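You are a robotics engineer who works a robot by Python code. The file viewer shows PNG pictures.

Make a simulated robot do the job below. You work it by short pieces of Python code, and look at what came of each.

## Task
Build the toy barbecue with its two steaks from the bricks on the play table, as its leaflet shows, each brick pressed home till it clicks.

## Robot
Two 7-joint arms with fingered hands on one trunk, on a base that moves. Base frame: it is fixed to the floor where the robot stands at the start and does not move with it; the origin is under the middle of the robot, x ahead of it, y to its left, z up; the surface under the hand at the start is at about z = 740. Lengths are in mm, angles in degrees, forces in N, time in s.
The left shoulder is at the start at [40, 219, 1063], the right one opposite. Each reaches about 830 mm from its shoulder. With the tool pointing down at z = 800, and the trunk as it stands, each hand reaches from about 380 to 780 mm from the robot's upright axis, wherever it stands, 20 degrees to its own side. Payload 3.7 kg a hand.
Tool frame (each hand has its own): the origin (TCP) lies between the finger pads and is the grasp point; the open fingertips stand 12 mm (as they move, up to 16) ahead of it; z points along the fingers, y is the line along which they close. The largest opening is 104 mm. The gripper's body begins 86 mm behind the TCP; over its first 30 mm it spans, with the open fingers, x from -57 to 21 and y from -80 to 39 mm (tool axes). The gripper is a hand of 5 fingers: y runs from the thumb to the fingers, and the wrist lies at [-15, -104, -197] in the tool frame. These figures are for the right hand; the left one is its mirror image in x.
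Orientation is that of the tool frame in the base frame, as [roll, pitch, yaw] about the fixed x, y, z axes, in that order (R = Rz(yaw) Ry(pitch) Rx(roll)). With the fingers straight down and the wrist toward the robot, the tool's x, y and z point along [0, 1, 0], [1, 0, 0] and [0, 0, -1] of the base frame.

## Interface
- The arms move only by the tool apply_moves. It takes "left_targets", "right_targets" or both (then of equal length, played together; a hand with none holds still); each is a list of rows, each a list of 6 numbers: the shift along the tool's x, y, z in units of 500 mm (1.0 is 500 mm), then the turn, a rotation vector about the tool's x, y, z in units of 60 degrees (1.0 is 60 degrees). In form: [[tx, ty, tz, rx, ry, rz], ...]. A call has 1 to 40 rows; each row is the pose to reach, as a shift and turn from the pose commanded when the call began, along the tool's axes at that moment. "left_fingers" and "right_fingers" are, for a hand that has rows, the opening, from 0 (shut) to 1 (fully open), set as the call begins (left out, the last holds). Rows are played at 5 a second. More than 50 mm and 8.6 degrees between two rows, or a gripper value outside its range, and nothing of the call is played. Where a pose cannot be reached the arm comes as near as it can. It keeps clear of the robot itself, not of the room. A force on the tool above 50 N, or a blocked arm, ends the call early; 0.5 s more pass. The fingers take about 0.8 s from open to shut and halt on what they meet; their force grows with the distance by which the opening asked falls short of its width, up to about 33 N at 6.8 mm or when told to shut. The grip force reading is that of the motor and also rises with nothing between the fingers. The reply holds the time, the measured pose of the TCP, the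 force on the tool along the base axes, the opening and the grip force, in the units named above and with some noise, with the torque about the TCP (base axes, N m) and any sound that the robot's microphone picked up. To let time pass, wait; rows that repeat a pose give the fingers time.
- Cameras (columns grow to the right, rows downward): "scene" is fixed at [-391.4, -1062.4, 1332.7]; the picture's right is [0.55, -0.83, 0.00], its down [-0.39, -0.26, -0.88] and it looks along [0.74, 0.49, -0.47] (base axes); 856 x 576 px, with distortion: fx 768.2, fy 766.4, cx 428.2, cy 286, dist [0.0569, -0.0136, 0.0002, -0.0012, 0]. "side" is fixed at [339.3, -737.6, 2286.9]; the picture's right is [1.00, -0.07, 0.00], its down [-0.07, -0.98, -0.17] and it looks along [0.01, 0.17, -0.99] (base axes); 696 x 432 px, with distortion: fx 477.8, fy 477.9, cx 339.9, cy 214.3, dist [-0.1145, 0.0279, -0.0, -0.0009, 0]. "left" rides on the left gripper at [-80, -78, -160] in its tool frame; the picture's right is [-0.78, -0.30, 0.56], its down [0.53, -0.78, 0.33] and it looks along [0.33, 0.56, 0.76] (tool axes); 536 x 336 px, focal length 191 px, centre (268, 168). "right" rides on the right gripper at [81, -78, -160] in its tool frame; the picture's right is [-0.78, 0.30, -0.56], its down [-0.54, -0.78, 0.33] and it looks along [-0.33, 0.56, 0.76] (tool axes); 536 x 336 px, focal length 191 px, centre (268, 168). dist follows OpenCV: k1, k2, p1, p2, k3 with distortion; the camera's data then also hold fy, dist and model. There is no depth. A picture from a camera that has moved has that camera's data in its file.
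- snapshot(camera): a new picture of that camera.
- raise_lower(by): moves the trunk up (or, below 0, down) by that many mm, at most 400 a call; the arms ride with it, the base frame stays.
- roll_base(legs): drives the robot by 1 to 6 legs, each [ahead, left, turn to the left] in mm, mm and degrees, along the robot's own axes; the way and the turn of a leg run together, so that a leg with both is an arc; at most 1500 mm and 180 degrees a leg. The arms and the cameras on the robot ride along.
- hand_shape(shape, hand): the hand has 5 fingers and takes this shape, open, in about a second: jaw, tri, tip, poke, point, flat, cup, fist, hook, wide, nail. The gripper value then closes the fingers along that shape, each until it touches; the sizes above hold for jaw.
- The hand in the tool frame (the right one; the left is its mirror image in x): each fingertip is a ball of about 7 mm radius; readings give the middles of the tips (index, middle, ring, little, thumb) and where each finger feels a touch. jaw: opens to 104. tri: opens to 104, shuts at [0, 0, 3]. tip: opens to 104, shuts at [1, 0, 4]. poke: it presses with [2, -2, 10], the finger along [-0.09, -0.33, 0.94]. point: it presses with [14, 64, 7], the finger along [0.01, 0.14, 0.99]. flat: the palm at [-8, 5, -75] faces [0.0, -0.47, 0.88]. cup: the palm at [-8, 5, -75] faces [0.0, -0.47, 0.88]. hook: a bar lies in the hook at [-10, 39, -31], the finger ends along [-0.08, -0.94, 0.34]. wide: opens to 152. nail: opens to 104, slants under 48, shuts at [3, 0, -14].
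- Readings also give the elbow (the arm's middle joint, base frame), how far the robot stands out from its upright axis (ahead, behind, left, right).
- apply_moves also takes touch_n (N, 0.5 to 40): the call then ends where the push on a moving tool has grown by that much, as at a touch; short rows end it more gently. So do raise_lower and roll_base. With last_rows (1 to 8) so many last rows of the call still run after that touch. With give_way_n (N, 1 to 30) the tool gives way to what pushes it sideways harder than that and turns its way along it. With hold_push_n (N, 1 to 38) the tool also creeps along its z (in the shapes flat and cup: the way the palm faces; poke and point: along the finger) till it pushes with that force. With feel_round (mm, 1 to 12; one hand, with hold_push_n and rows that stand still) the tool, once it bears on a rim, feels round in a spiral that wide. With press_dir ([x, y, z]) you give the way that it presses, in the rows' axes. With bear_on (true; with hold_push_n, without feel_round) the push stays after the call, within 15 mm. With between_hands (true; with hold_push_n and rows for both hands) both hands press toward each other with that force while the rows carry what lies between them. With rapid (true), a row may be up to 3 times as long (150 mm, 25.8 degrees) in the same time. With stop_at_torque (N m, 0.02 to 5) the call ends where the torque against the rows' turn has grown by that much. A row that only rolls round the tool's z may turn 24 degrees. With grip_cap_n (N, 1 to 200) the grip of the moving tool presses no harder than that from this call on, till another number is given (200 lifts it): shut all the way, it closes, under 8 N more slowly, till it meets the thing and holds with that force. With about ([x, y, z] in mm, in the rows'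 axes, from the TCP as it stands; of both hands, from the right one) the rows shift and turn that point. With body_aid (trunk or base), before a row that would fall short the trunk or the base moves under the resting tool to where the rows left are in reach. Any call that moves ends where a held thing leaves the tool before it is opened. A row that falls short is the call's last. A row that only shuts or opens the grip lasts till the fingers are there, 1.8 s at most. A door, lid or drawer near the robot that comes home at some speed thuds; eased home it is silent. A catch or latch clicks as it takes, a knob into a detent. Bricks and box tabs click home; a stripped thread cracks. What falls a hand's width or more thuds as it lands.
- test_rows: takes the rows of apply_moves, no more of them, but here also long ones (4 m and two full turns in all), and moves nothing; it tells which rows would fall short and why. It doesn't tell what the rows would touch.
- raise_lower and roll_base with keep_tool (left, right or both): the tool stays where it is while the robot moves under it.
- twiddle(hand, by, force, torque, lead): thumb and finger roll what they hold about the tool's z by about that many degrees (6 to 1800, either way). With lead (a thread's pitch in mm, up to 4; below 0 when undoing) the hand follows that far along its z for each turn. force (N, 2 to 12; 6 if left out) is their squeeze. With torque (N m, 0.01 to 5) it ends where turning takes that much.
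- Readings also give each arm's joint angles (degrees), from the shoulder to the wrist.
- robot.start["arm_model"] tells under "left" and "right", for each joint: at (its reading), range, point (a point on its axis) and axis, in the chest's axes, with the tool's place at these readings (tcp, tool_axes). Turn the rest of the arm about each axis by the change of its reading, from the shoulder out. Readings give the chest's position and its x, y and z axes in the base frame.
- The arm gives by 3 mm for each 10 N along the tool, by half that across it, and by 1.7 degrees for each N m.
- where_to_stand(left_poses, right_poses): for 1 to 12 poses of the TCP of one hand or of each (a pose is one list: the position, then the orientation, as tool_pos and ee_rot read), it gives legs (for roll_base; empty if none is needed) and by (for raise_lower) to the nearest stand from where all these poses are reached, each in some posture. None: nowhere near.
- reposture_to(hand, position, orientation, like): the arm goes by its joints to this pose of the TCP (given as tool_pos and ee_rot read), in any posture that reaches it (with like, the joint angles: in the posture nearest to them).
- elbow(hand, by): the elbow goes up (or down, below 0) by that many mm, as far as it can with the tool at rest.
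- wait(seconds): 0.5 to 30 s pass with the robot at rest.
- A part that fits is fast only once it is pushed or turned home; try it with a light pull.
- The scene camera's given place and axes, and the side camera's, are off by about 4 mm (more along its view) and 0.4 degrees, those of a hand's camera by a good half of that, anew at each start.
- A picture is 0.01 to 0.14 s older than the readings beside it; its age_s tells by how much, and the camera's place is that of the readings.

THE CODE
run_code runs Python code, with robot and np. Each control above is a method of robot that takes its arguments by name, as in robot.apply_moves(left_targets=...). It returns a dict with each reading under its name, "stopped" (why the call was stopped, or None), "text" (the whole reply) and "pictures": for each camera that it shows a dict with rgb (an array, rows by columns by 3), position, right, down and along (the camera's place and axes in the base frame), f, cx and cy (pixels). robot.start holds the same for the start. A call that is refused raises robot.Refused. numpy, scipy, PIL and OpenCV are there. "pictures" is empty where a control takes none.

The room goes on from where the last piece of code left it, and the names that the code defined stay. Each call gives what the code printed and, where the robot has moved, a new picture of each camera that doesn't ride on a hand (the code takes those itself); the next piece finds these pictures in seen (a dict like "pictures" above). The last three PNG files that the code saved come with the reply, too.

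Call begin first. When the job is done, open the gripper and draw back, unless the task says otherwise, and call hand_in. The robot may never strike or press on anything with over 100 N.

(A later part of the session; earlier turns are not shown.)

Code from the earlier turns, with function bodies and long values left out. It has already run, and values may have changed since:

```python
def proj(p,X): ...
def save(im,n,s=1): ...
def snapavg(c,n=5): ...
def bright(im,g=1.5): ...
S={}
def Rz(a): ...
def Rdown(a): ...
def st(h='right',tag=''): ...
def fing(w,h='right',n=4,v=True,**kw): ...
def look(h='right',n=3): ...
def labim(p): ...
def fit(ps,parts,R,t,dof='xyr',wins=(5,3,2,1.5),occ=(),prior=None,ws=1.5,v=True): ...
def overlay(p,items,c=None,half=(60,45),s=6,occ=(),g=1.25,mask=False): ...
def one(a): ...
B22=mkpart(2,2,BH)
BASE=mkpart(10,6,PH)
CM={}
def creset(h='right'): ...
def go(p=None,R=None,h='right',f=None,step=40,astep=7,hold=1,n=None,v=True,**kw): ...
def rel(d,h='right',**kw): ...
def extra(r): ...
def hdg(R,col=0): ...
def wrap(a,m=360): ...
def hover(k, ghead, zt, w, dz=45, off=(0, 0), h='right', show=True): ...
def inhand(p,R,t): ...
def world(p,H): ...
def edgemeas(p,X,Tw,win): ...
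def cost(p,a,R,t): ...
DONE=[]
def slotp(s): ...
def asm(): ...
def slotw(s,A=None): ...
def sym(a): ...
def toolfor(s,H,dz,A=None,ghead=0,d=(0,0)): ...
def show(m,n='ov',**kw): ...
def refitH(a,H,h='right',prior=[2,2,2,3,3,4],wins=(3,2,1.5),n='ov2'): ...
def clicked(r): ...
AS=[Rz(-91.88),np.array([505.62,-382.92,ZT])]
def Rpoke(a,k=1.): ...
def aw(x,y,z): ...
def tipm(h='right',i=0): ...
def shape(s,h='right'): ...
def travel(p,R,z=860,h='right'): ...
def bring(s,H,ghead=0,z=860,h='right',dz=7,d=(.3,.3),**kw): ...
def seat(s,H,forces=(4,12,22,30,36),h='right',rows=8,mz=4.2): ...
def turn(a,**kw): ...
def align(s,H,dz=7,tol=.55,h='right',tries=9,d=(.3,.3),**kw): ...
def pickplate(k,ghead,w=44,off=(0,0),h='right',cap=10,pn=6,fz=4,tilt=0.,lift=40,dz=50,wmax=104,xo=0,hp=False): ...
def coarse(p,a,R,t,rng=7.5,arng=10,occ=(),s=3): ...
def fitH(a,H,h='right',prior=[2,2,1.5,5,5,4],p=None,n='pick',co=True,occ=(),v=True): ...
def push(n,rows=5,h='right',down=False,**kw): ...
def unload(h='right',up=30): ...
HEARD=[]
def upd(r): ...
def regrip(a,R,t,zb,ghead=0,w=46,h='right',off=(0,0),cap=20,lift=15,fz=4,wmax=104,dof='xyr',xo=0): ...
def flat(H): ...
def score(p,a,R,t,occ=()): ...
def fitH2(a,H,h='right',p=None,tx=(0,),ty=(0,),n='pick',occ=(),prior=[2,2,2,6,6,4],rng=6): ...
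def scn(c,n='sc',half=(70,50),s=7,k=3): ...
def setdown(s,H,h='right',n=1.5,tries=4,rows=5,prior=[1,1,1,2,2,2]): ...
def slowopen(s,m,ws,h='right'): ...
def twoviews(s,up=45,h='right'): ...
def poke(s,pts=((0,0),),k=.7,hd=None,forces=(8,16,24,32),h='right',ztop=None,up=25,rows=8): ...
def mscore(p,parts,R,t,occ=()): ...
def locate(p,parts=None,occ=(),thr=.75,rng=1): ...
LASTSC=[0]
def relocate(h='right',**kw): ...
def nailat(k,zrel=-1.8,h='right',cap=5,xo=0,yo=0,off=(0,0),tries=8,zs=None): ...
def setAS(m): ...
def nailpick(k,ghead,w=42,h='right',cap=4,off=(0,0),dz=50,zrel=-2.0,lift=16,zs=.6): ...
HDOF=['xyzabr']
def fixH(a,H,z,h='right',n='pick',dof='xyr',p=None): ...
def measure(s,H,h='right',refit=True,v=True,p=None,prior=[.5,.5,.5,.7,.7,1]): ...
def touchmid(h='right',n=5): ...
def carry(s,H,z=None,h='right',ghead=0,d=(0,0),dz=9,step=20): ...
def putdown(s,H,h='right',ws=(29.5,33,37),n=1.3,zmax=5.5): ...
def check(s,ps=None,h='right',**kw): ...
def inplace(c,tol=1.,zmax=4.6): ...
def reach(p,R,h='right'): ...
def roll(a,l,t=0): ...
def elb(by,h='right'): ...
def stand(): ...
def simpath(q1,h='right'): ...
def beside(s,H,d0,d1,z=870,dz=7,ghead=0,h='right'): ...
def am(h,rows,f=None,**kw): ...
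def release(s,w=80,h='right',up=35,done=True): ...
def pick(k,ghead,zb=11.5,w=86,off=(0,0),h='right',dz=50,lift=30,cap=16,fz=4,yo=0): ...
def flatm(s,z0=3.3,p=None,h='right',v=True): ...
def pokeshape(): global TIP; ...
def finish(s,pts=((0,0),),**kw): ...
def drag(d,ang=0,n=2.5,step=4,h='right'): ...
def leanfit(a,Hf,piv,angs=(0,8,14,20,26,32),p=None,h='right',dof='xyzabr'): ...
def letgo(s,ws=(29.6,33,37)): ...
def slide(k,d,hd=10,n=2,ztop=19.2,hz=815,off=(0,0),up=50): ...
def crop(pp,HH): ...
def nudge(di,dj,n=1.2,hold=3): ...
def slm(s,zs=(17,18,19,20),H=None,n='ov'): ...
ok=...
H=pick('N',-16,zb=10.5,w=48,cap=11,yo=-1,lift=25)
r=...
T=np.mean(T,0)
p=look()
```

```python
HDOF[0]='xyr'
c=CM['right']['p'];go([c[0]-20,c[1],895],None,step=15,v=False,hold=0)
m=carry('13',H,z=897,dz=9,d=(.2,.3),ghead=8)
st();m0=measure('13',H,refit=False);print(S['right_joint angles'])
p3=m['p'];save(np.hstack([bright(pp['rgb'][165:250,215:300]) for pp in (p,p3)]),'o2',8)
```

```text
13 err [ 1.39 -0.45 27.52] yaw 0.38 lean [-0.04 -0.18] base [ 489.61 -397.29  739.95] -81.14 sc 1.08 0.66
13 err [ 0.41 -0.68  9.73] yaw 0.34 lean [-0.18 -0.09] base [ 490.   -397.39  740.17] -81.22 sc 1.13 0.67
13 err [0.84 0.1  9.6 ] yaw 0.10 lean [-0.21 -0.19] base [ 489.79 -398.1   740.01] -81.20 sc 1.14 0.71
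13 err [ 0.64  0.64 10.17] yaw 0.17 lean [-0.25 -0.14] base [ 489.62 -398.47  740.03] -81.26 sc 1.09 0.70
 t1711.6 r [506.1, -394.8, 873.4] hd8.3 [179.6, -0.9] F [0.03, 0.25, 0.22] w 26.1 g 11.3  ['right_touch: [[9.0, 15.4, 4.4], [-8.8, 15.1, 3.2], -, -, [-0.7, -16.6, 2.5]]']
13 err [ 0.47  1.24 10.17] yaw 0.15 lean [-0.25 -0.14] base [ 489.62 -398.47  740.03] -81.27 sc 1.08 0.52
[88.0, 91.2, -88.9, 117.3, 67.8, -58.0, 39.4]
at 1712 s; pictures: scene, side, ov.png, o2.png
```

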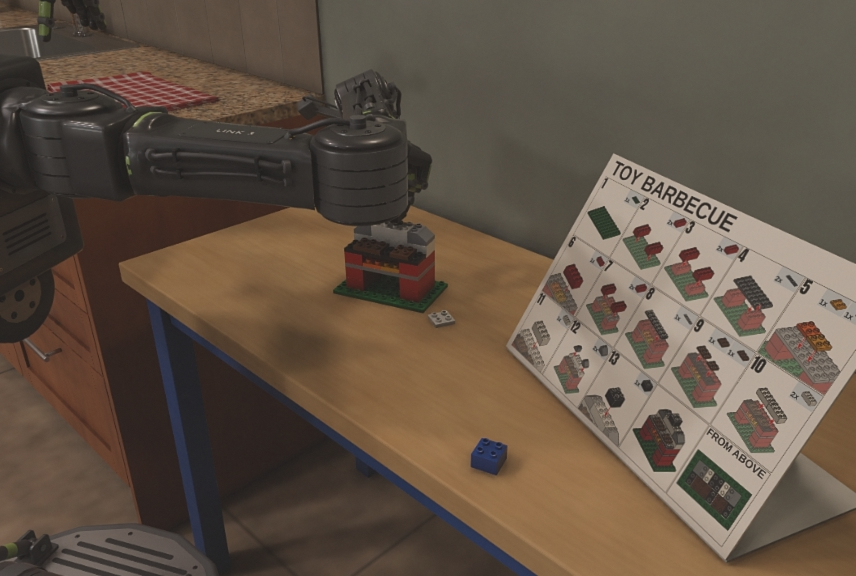

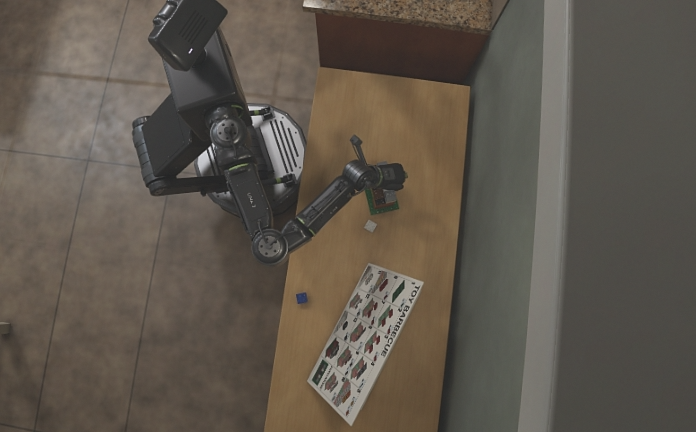

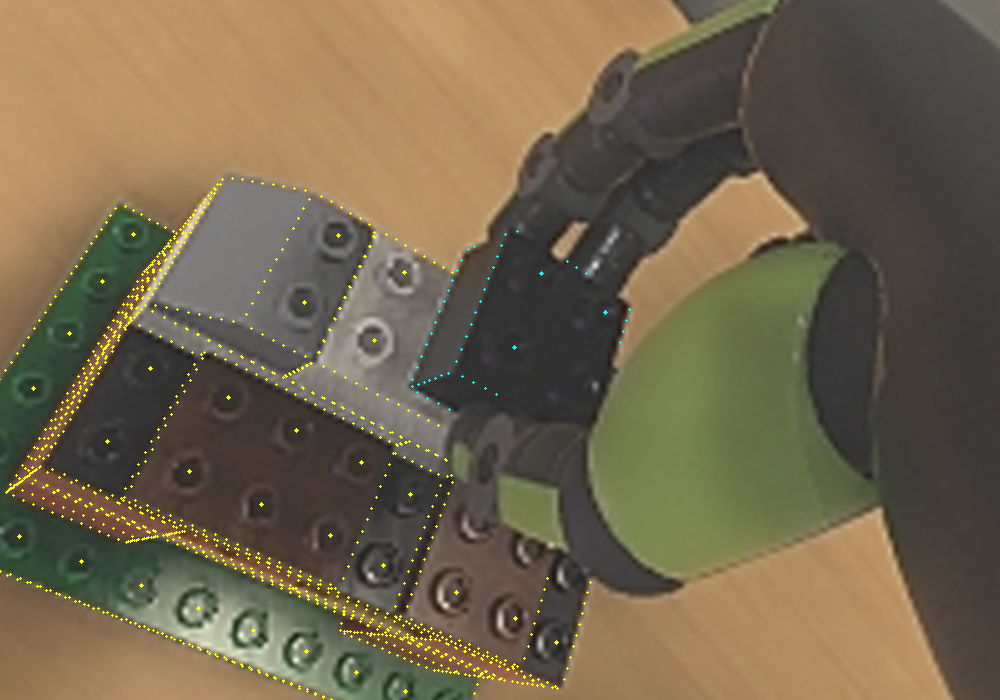

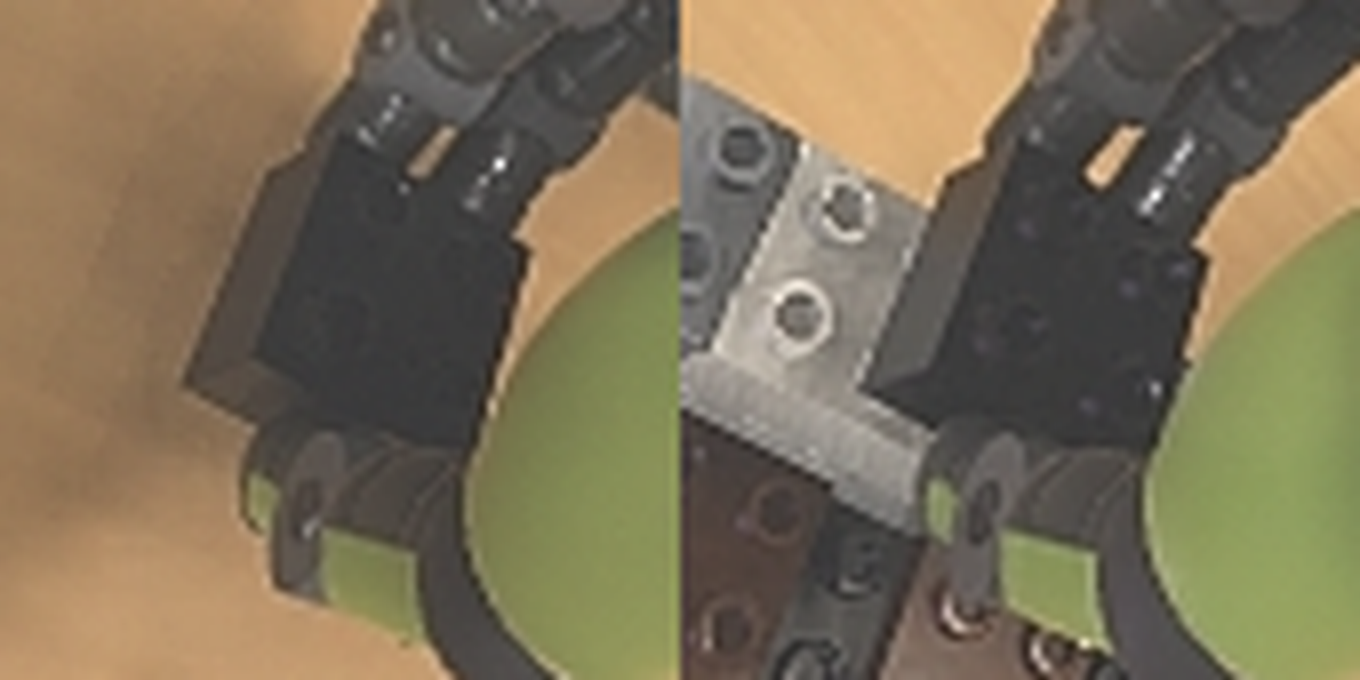

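```python
m=align('13',H,dz=6.5,d=(.1,.1),tol=.5)
for i in range(3):
    r=push(2.5,6,down=True);m=measure('13',H)
    if r['right_mean force'][2]>1: break
show(m,half=(70,50),s=8)
```

```text
13 err [ 0.64  0.64 10.16] yaw 0.17 lean [-0.25 -0.14] base [ 489.62 -398.46  740.03] -81.27 sc 1.08 0.70
13 err [-0.06 -0.17  6.92] yaw -0.34 lean [-0.15 -0.15] base [ 489.84 -398.24  739.79] -81.24 sc 1.11 0.64
push2.5 t1713.7 r [505.2, -394.2, 867.9] hd7.8 [179.6, -1.1] F [0.1, 0.11, 0.63] w 26.1 g 11.1  ['right_touch: [[9.4, 15.3, 4.6], [-8.7, 15.5, 2.1], -, -, [-0.7, -16.8, 2.2]]']
13 err [-0.74  0.02  2.73] yaw -0.81 lean [-0.12 -0.21] base [ 488.54 -398.36  740.8 ] -81.26 sc 1.09 0.66
push2.5 t1715.1 r [505.2, -394.2, 867.8] hd7.8 [179.6, -1.1] F [0.64, 0.53, 2.61] w 26.1 g 11.0  ['right_touch: [[8.9, 13.9, 4.0], [-8.8, 14.7, 3.4], -, -, [0.3, -16.5, 2.9]]']
13 err [-0.68  0.04  2.71] yaw -0.70 lean [-0.11 -0.19] base [ 488.55 -398.35  740.75] -81.23 sc 1.12 0.66
at 1715 s; pictures: scene, side, ov.png
```

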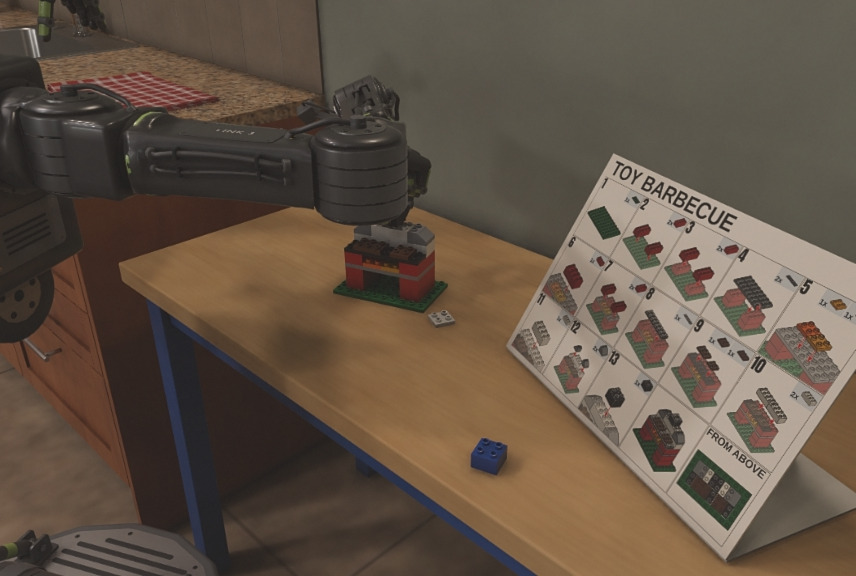

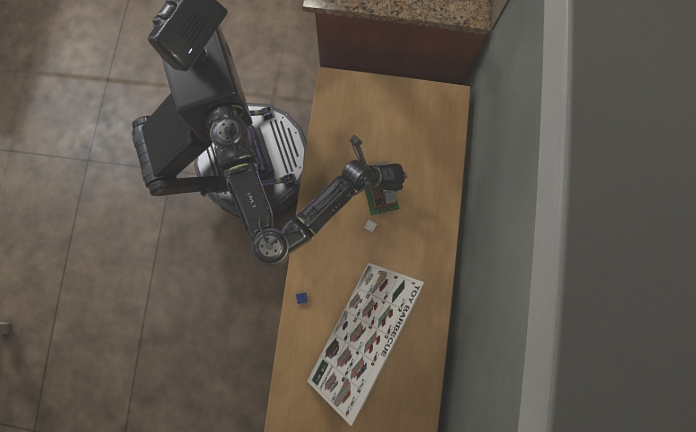

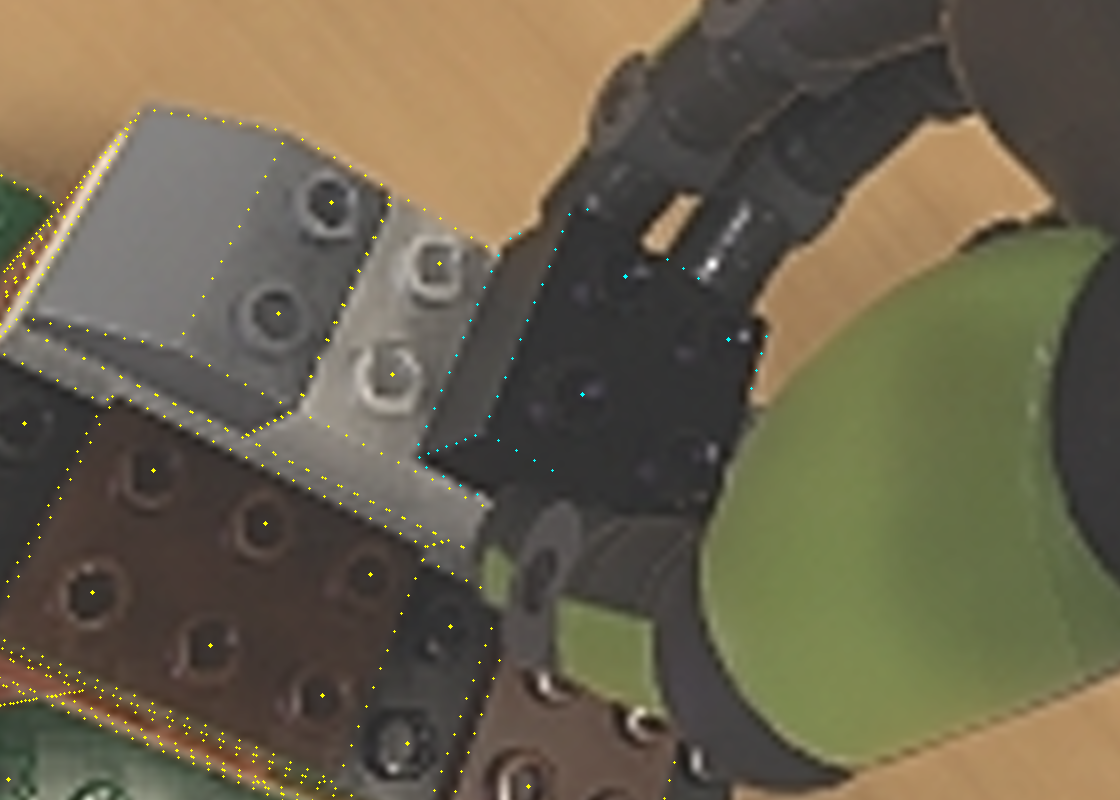

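```python
ok=False
for n in (8,13,17):
    r=push(n,8,down=True);m=measure('13',H)
    if clicked(r): ok=True;break
print(ok)
if ok: c=release('13',w=48);print(DONE)
```

```text
push8 t1716.9 r [505.6, -394.4, 864.9] hd7.9 [179.3, -1.0] F [-0.1, 1.0, 6.5] w 26.0 g 11.0  ['right_touch: [[8.0, 15.0, 4.4], [-8.9, 14.7, 3.2], -, -, [0.4, -17.2, 3.4]]']
13 err [-0.42  0.22  2.19] yaw -0.19 lean [-0.15 -0.5 ] base [ 489.57 -398.32  739.62] -81.16 sc 1.08 0.67
push13 t1718.7 r [505.1, -394.1, 865.5] hd7.7 [179.1, -1.1] F [-0.45, 0.13, 11.77] w 26.7 g 10.8  ['right_touch: [[7.9, 14.2, 4.1], [-9.3, 15.0, 3.3], -, -, [-0.4, -16.9, 2.3]]']
13 err [-0.08  0.48  1.6 ] yaw -0.06 lean [-0.07 -0.67] base [ 488.99 -398.07  740.1 ] -81.26 sc 1.10 0.65
push17 t1720.7 r [506.7, -393.9, 858.6] hd7.8 [179.0, -1.2] F [-0.77, -0.25, 13.45] w 26.7 g 10.8  ['right_touch: [[7.5, 13.9, 4.0], [-9.1, 14.8, 3.4], -, -, [1.4, -16.9, 2.8]]']
13 err [ 0.    0.76 -5.1 ] yaw -0.19 lean [-0.04 -0.7 ] base [ 490.01 -398.26  740.01] -81.23 sc 1.07 0.08
False
at 1721 s; pictures: scene, side
```

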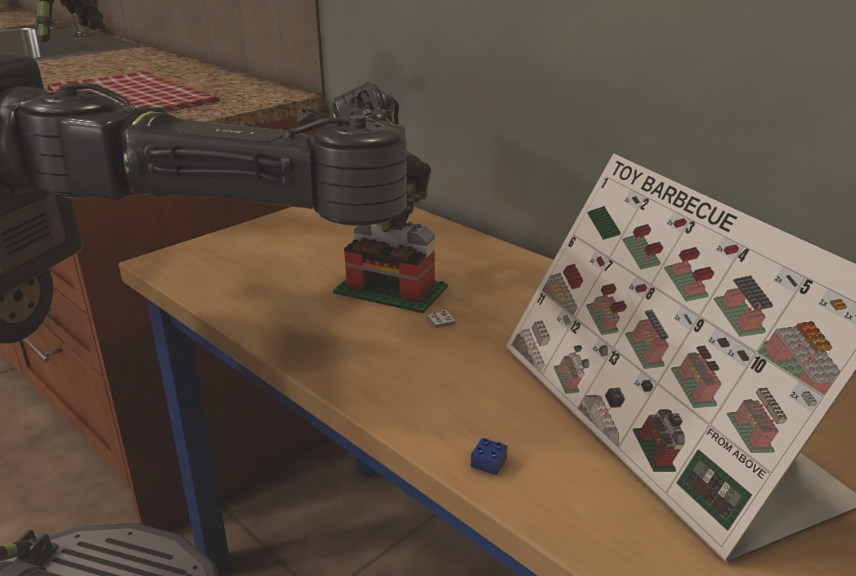

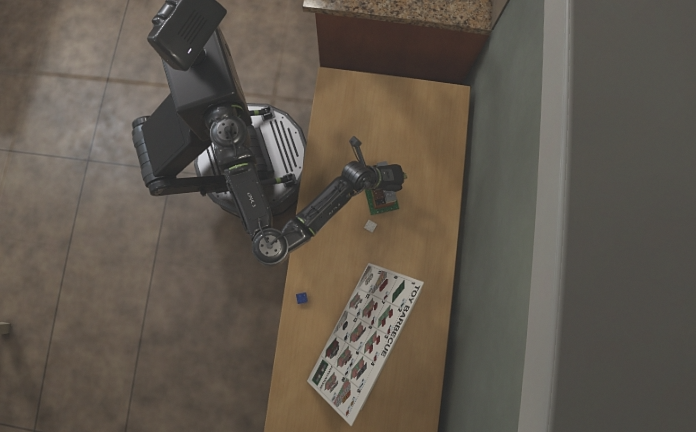

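```python
for i in range(3):
    if S['right_ft_force'][2]<3: break
    push(1.5,8,down=True)
for w in (31,36,48): fing(w,n=2,v=False)
creset('right');rel((0,0,40),step=8,v=False,hold=2)
c=check('13',twoviews('13'),z0=2)
```

```text
push1.5 t1722.5 r [506.2, -393.9, 859.7] hd7.8 [179.6, -1.1] F [0.08, 0.49, 3.96] w 26.5 g 10.9  ['right_touch: [[8.7, 15.8, 3.8], [-9.3, 15.7, 2.3], -, -, [0.0, -16.6, 2.5]]']
check 13 err [-1.48  0.8   4.82] yaw -0.28 lean [-0.35 -0.68] base [ 490.05 -397.95  739.8 ] -81.11 moved 0.4 score [1.76 0.73]
at 1731 s; pictures: scene, side, ov.png
```

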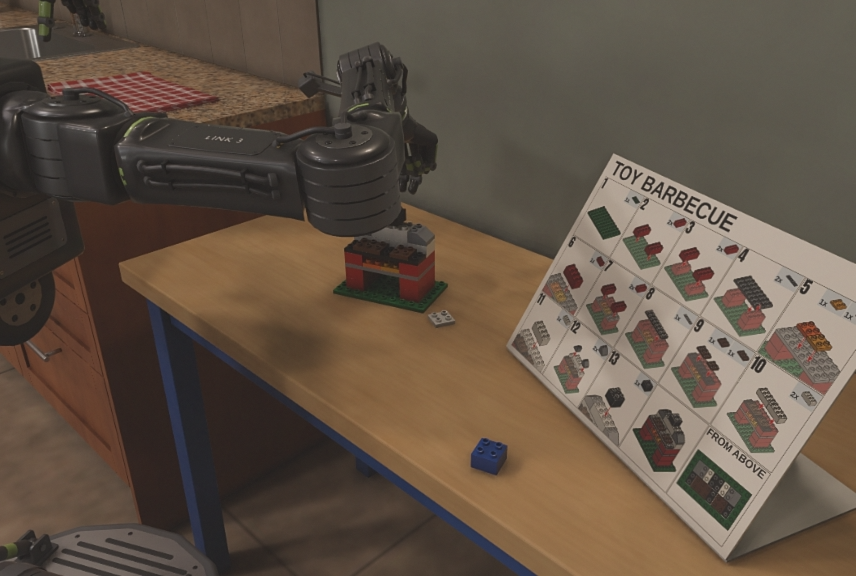

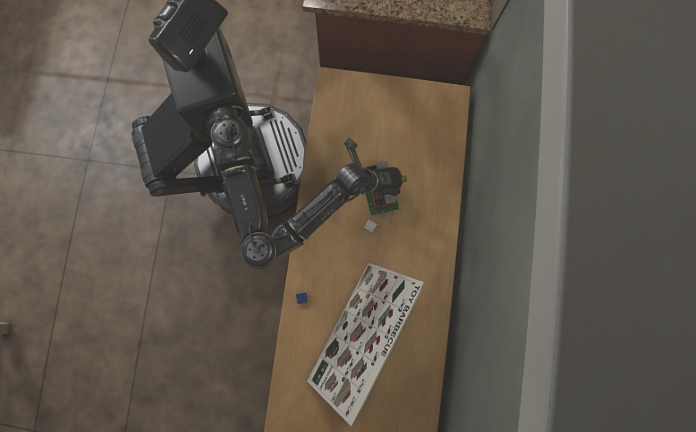

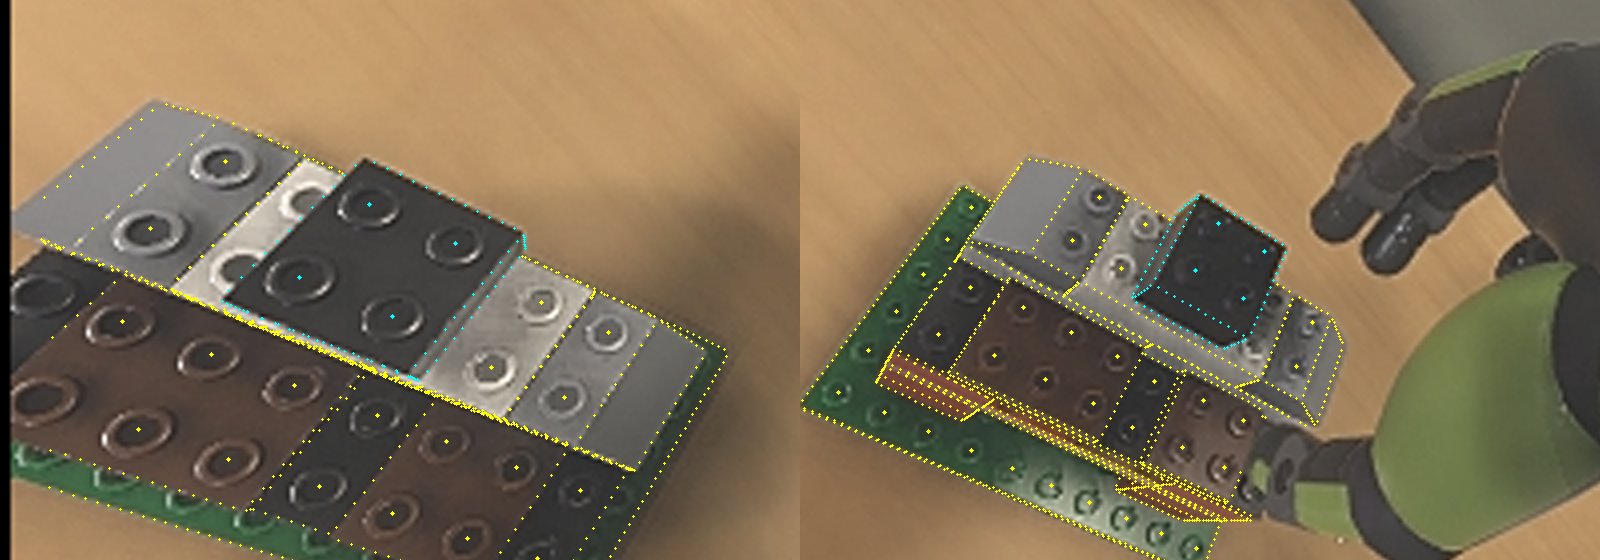

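```python
def m13(z0=4.6,p=None,e0=(-1,.5)):
    s='13';p=p or look();a=B22;A=locate(p,parts=one(BASE)+[slotp(x) for x in DONE],occ=[(a,*slotw(s))],thr=.8);R0,t0=slotw(s,A);oc=[(b,A[0]@R_,A[0]@t_+A[1]) for b,R_,t_ in asm()]
    Rh,th=fit(p,one(a),R0,t0+A[0]@[e0[0],e0[1],z0],'xyr',wins=(2.5,2,1.5),occ=oc,v=False,ws=2.5)
    e=A[0].T@(th-t0);ea=wrap(hdg(Rh)-hdg(R0),90);sc=score(p,a,Rh,th,oc);Hh=inhand(p,Rh,th)
    print('err',e,'yaw %.2f'%ea,'base',A[1],'sc %.2f %.2f'%(LASTSC[0],sc),'H',Hh[1])
    m=dict(p=p,A=A,e=e,ea=ea,Rh=Rh,th=th,s=s,sc=sc,H=Hh);setAS(m);return m
hd=hdg(AS[0],1);tb=aw(-1.5,16.8,108.8+4.6);Rg=Rdown(hd)
go(tb+[0,0,45],Rg,v=False,f=48/104);m=m13()
r=go(m['th']+[0,0,14.5],Rg,step=6,touch_n=2,hold=2);assert not r['stopped']
for i in range(4):
    m=m13();e=m['H'][1]-[0,-.5,14.5]
    if abs(e[0])<.8 and abs(e[1])<.7 and abs(e[2])<1: break
    rel(m['p']['tR']@e*.6,hold=2,v=False)
fing(0,n=8,grip_cap_n=8)
m=m13();show(m,half=(70,50),s=8)
```

```text
err [-1.71  0.85  4.6 ] yaw -0.01 base [ 490.24 -398.06  739.32] sc 1.05 0.76 H [-1.21 -0.08 44.83]
 t1733.8 r [507.0, -394.8, 867.2] hd9.2 [-180.0, 0.0] F [0.27, 0.17, 0.51] w 46.2 g 0.0  
err [-1.67  0.84  4.6 ] yaw 0.06 base [ 490.01 -398.17  740.33] sc 1.05 0.67 H [ 0.45 -0.8  12.45]
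err [-1.64  0.83  4.6 ] yaw 0.20 base [ 488.9  -397.89  739.94] sc 1.11 0.65 H [ 0.55 -1.03 14.21]
 t1736.9 r [505.5, -394.1, 867.6] hd9.2 [-180.0, 0.0] F [-0.01, -0.05, 0.12] w 26.4 g 8.0  ['right_touch: [[8.9, 14.7, 4.3], [-9.1, 14.6, 2.3], -, -, [-0.6, -16.6, 3.0]]']
err [-1.61  0.37  4.6 ] yaw 2.80 base [ 488.83 -397.92  740.  ] sc 1.13 0.52 H [ 0.5  -1.43 14.  ]
at 1737 s; pictures: scene, side, ov.png
```

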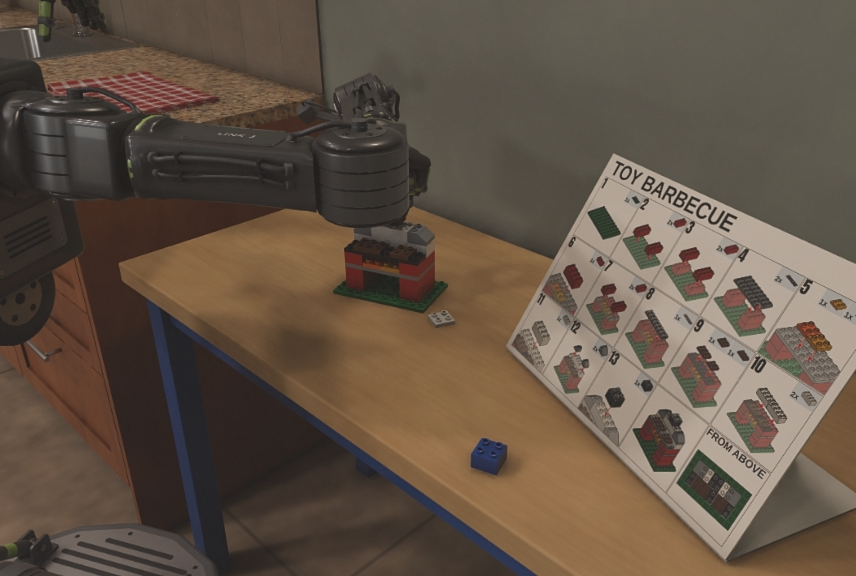

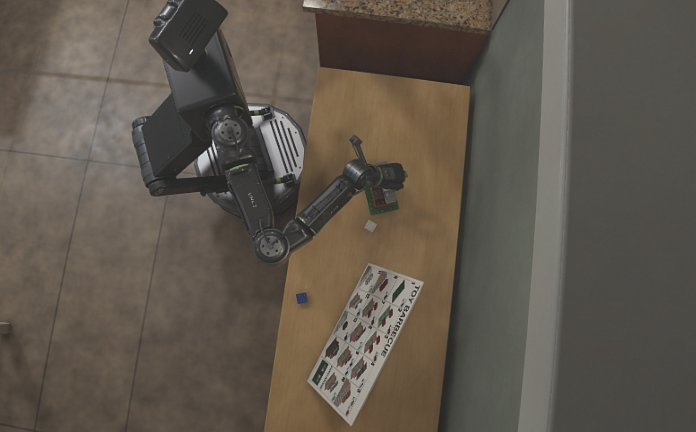

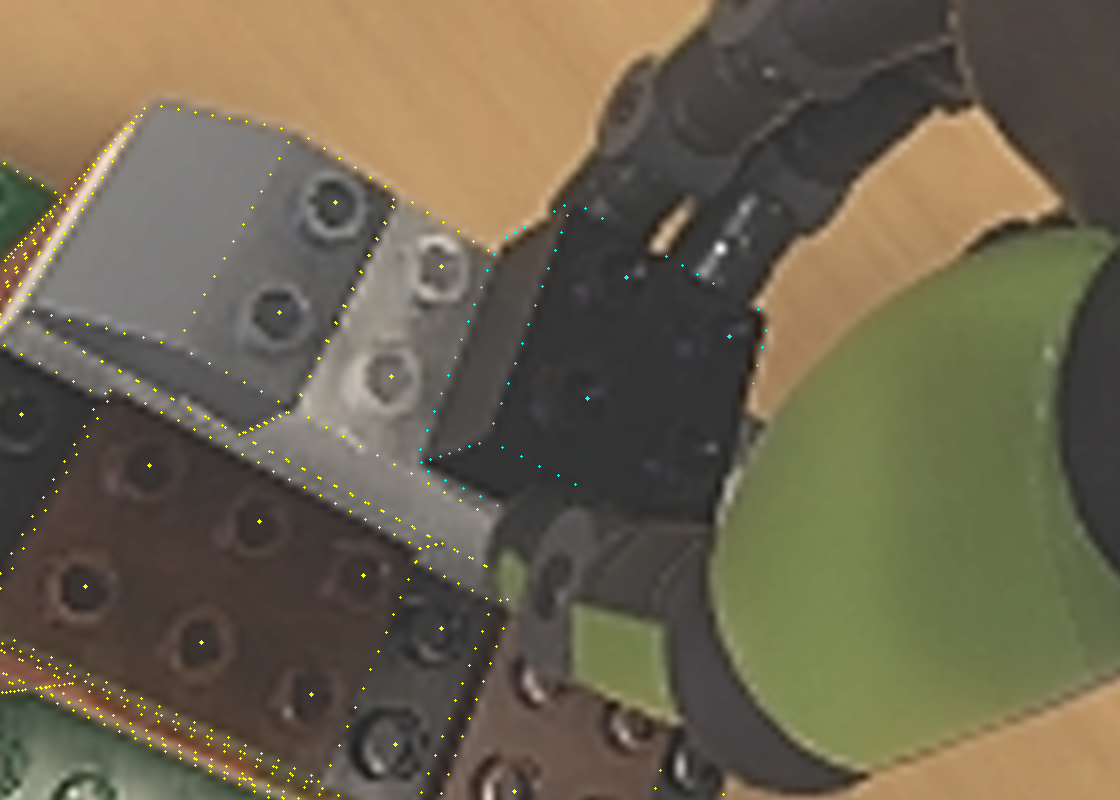

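```python
H=(Rz(90)@np.diag([1,-1,-1.]),np.array([.5,-1.3,14.1]))
m=measure('13',H,refit=False)
nudge(1.7,-.5,n=1.3,hold=4)
m=measure('13',H,refit=False);m=m13(z0=m['e'][2],e0=m['e'][:2]);show(m,half=(70,50),s=8)
```

```text
13 err [-1.61  0.51  4.51] yaw 0.28 lean [0.03 0.01] base [ 488.83 -397.92  739.99] -81.09 sc 1.13 0.36
 t1738.7 r [507.1, -395.8, 866.3] hd9.1 [-180.0, -0.1] F [-0.03, 0.79, 1.91] w 26.6 g 7.6  ['right_touch: [[9.9, 15.4, 4.1], [-9.7, 15.2, 3.3], -, -, [0.1, -16.7, 3.0]]']
13 err [0.36 0.17 3.39] yaw 0.01 lean [ 0.07 -0.  ] base [ 489.3  -397.3   739.99] -80.87 sc 1.09 0.50
err [0.07 0.17 3.39] yaw 0.73 base [ 489.3  -397.3   739.99] sc 1.09 0.62 H [ 0.79 -1.31 14.11]
at 1739 s; pictures: scene, side, ov.png
```

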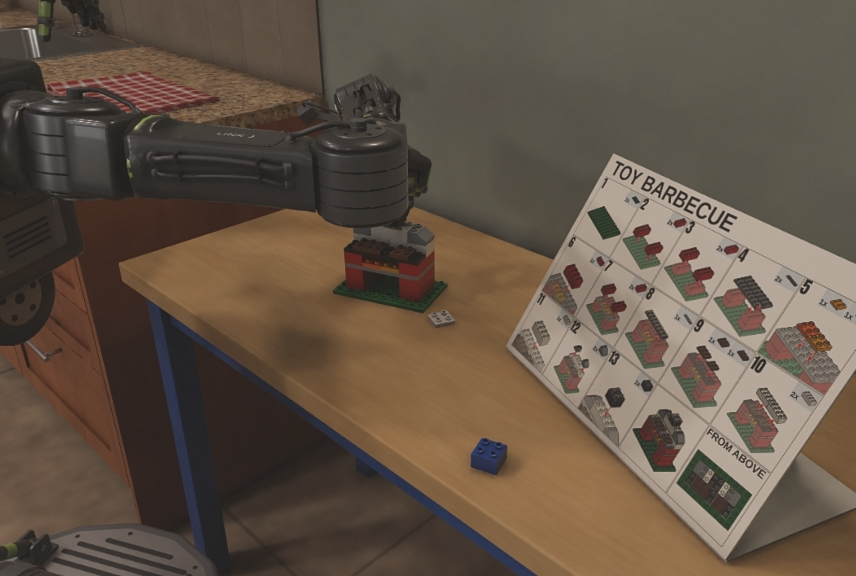

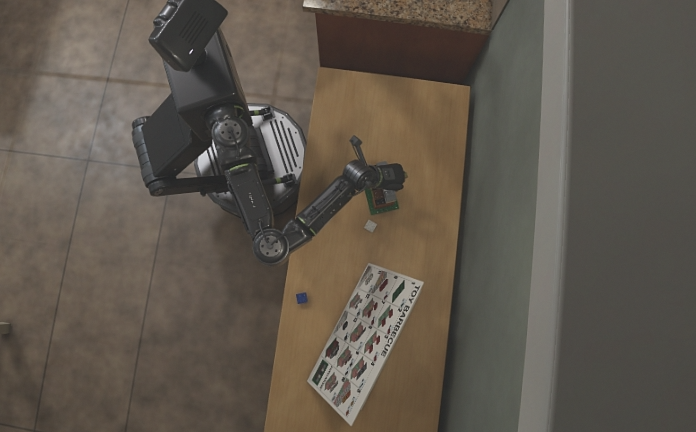

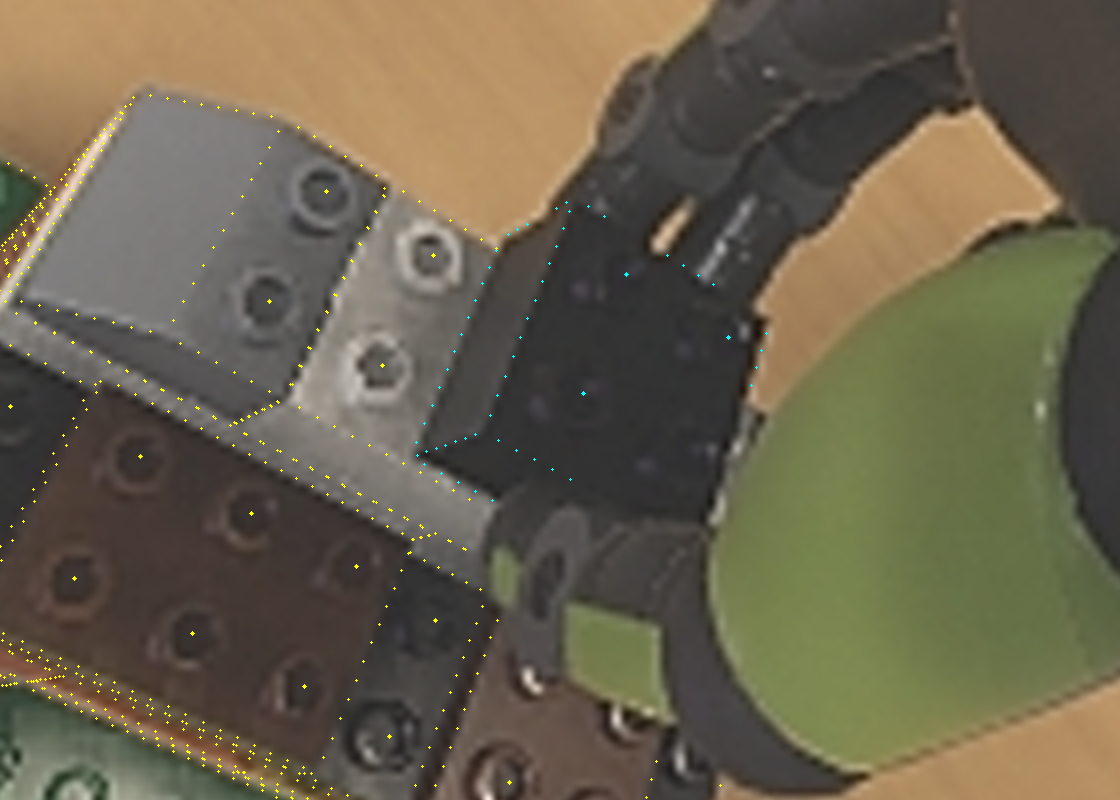

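```python
r=am('right',[[0]*6]*4,0,grip_cap_n=17,hold_push_n=3);st()
ok=False
for n in (8,13,17):
    r=push(n,8,down=True);m=measure('13',H,refit=False)
    if clicked(r): ok=True;break
print(ok)
if ok: c=release('13',w=48);print(DONE)
```

```text
t1739.7 r [506.9, -395.8, 866.1] hd9.2 [179.9, -0.1] F [0.58, 1.28, 2.33] w 23.9 g 17.1  ['right_touch: [[9.2, 15.4, 4.4], [-8.5, 14.3, 4.6], -, -, [0.5, -17.2, 3.4]]']
push8 t1741.5 r [506.3, -395.0, 865.6] hd9.0 [179.7, -0.1] F [0.03, 0.64, 6.41] w 25.4 g 17.8  ['right_touch: [[8.8, 14.3, 3.3], [-9.6, 14.7, 2.9], -, -, [-0.8, -17.2, 3.5]]']
13 err [0.05 0.4  2.15] yaw -0.10 lean [ 0.04 -0.32] base [ 488.22 -397.43  739.9 ] -80.88 sc 1.09 0.64
   >> 1743.3 heard: click
push13 t1743.3 r [506.2, -396.0, 861.6] hd8.9 [179.5, -0.1] F [-0.26, 0.44, 10.04] w 25.9 g 17.2  ['right_touch: [[9.0, 13.9, 4.2], [-8.9, 14.0, 3.0], -, -, [-0.5, -17.0, 3.1]]', 'heard: click']
13 err [-0.03  0.7  -1.34] yaw -0.11 lean [ 0.11 -0.54] base [ 488.76 -398.33  739.9 ] -80.93 sc 1.09 0.21
True
check 13 err [ 0.05 -0.67  0.78] yaw 0.33 lean [-0.06  0.86] base [ 489.31 -398.02  739.8 ] -80.38 moved 0.2 score [1.63 0.66]
['2a', '2b', '3a', '3b', '4f', '4b', '5o', '5y', '6', '7a', '7b', '8', '9a', '9b', '10a', '10b', '11', '12b', '12a', '13']
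at 1752 s; pictures: scene, side, ov.png
```

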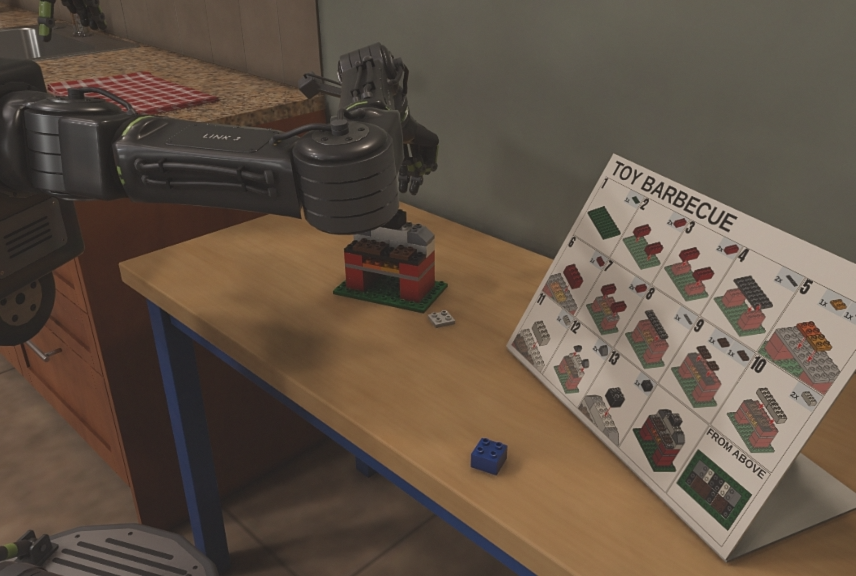

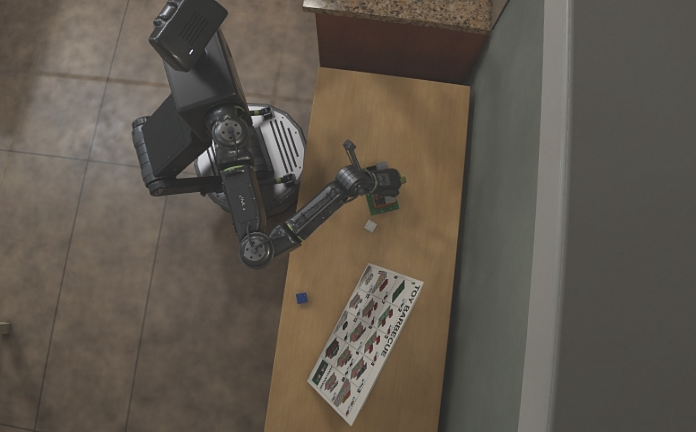

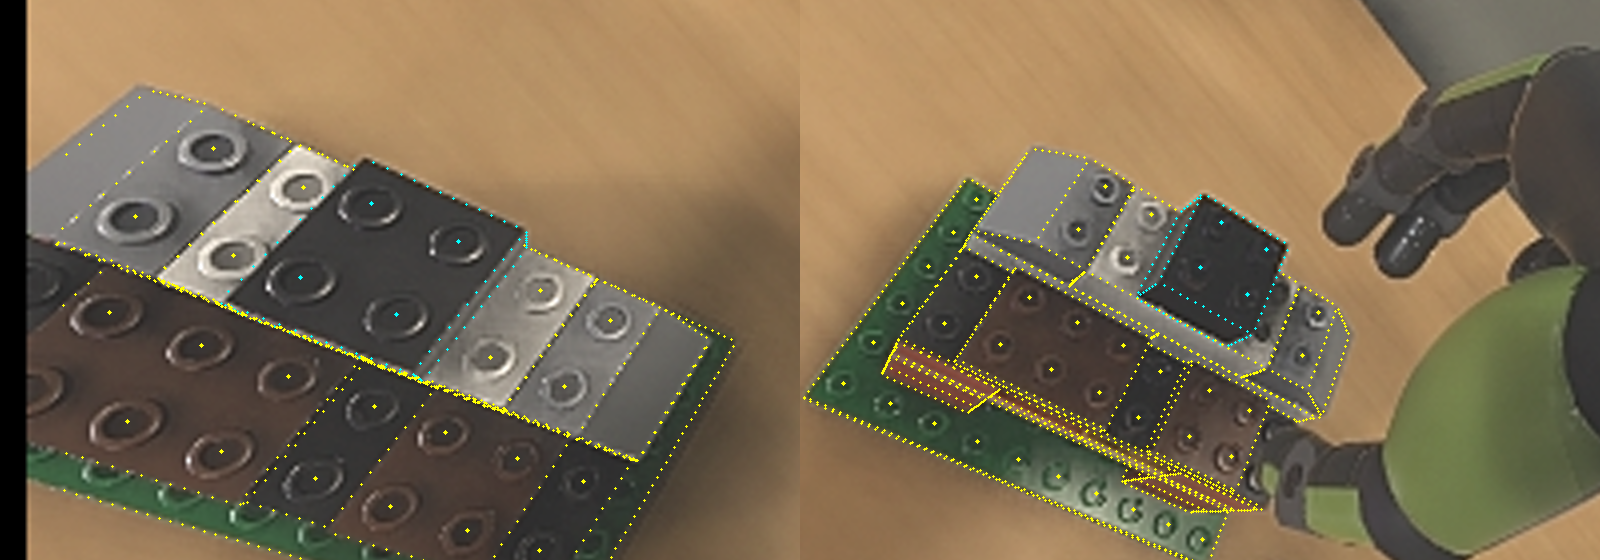

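```python
print([x for x in HEARD],sum('click' in x[1] for x in HEARD))
go([480,-400,935],Rdown(5),v=False)
roll(-130,0,0)
Rv=Rpoke(5,1)
go([365,-480,900],Rv,v=False,hold=0);go([372,-490,790],Rv,step=20,hold=2)
pa=snapavg('right',4)
A=locate(pa,thr=.8);print(A[1],hdg(A[0]),LASTSC)
u,v=proj(pa,A[1]+[0,0,65]).astype(int);print(u,v)
save(bright(pa['rgb'][max(v-90,0):v+90,max(u-110,0):u+110]),'fin1',5)
save(overlay(pa,[(asm(),*A)],half=(110,90),s=5),'fin2')
ps=scn(A[1]+[0,0,65],half=(75,60),s=7)
print(S['right_joint angles'])
```

```text
[(483.7, 'heard: click'), (593.7, 'heard: click'), (664.0, 'heard: click'), (736.1, 'heard: click'), (814.8, 'heard: click'), (838.3, 'heard: thud'), (924.1, 'heard: click'), (965.4, 'heard: click'), (1093.6, 'heard: click'), (1212.9, 'heard: click'), (1298.2, 'heard: click'), (1371.7, 'heard: click'), (1483.9, 'heard: click'), (1548.3, 'heard: click'), (1598.5, 'heard: click'), (1677.6, 'heard: click'), (1743.3, 'heard: click')] 16
[-146.2, -132.5, 14.6] None []
 t1754.6 r [348.4, -435.7, 936.6] hd4.8 [-180.0, -0.3] F [0.3, 0.0, 0.6] w 48.3 g 0.0  
 t1757.5 r [372.1, -489.8, 788.1] hd4.0 [160.6, -4.9] F [0.17, -0.3, 0.01] w 48.3 g 0.0  
[ 487.25 -395.18  741.68] -80.58606348119518 [np.float64(1.0642982078603171)]
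230 97
[85.5, 102.7, -113.8, 116.3, 15.3, -20.6, 79.0]
at 1758 s; pictures: scene, side, fin1.png, fin2.png, sc.png
```

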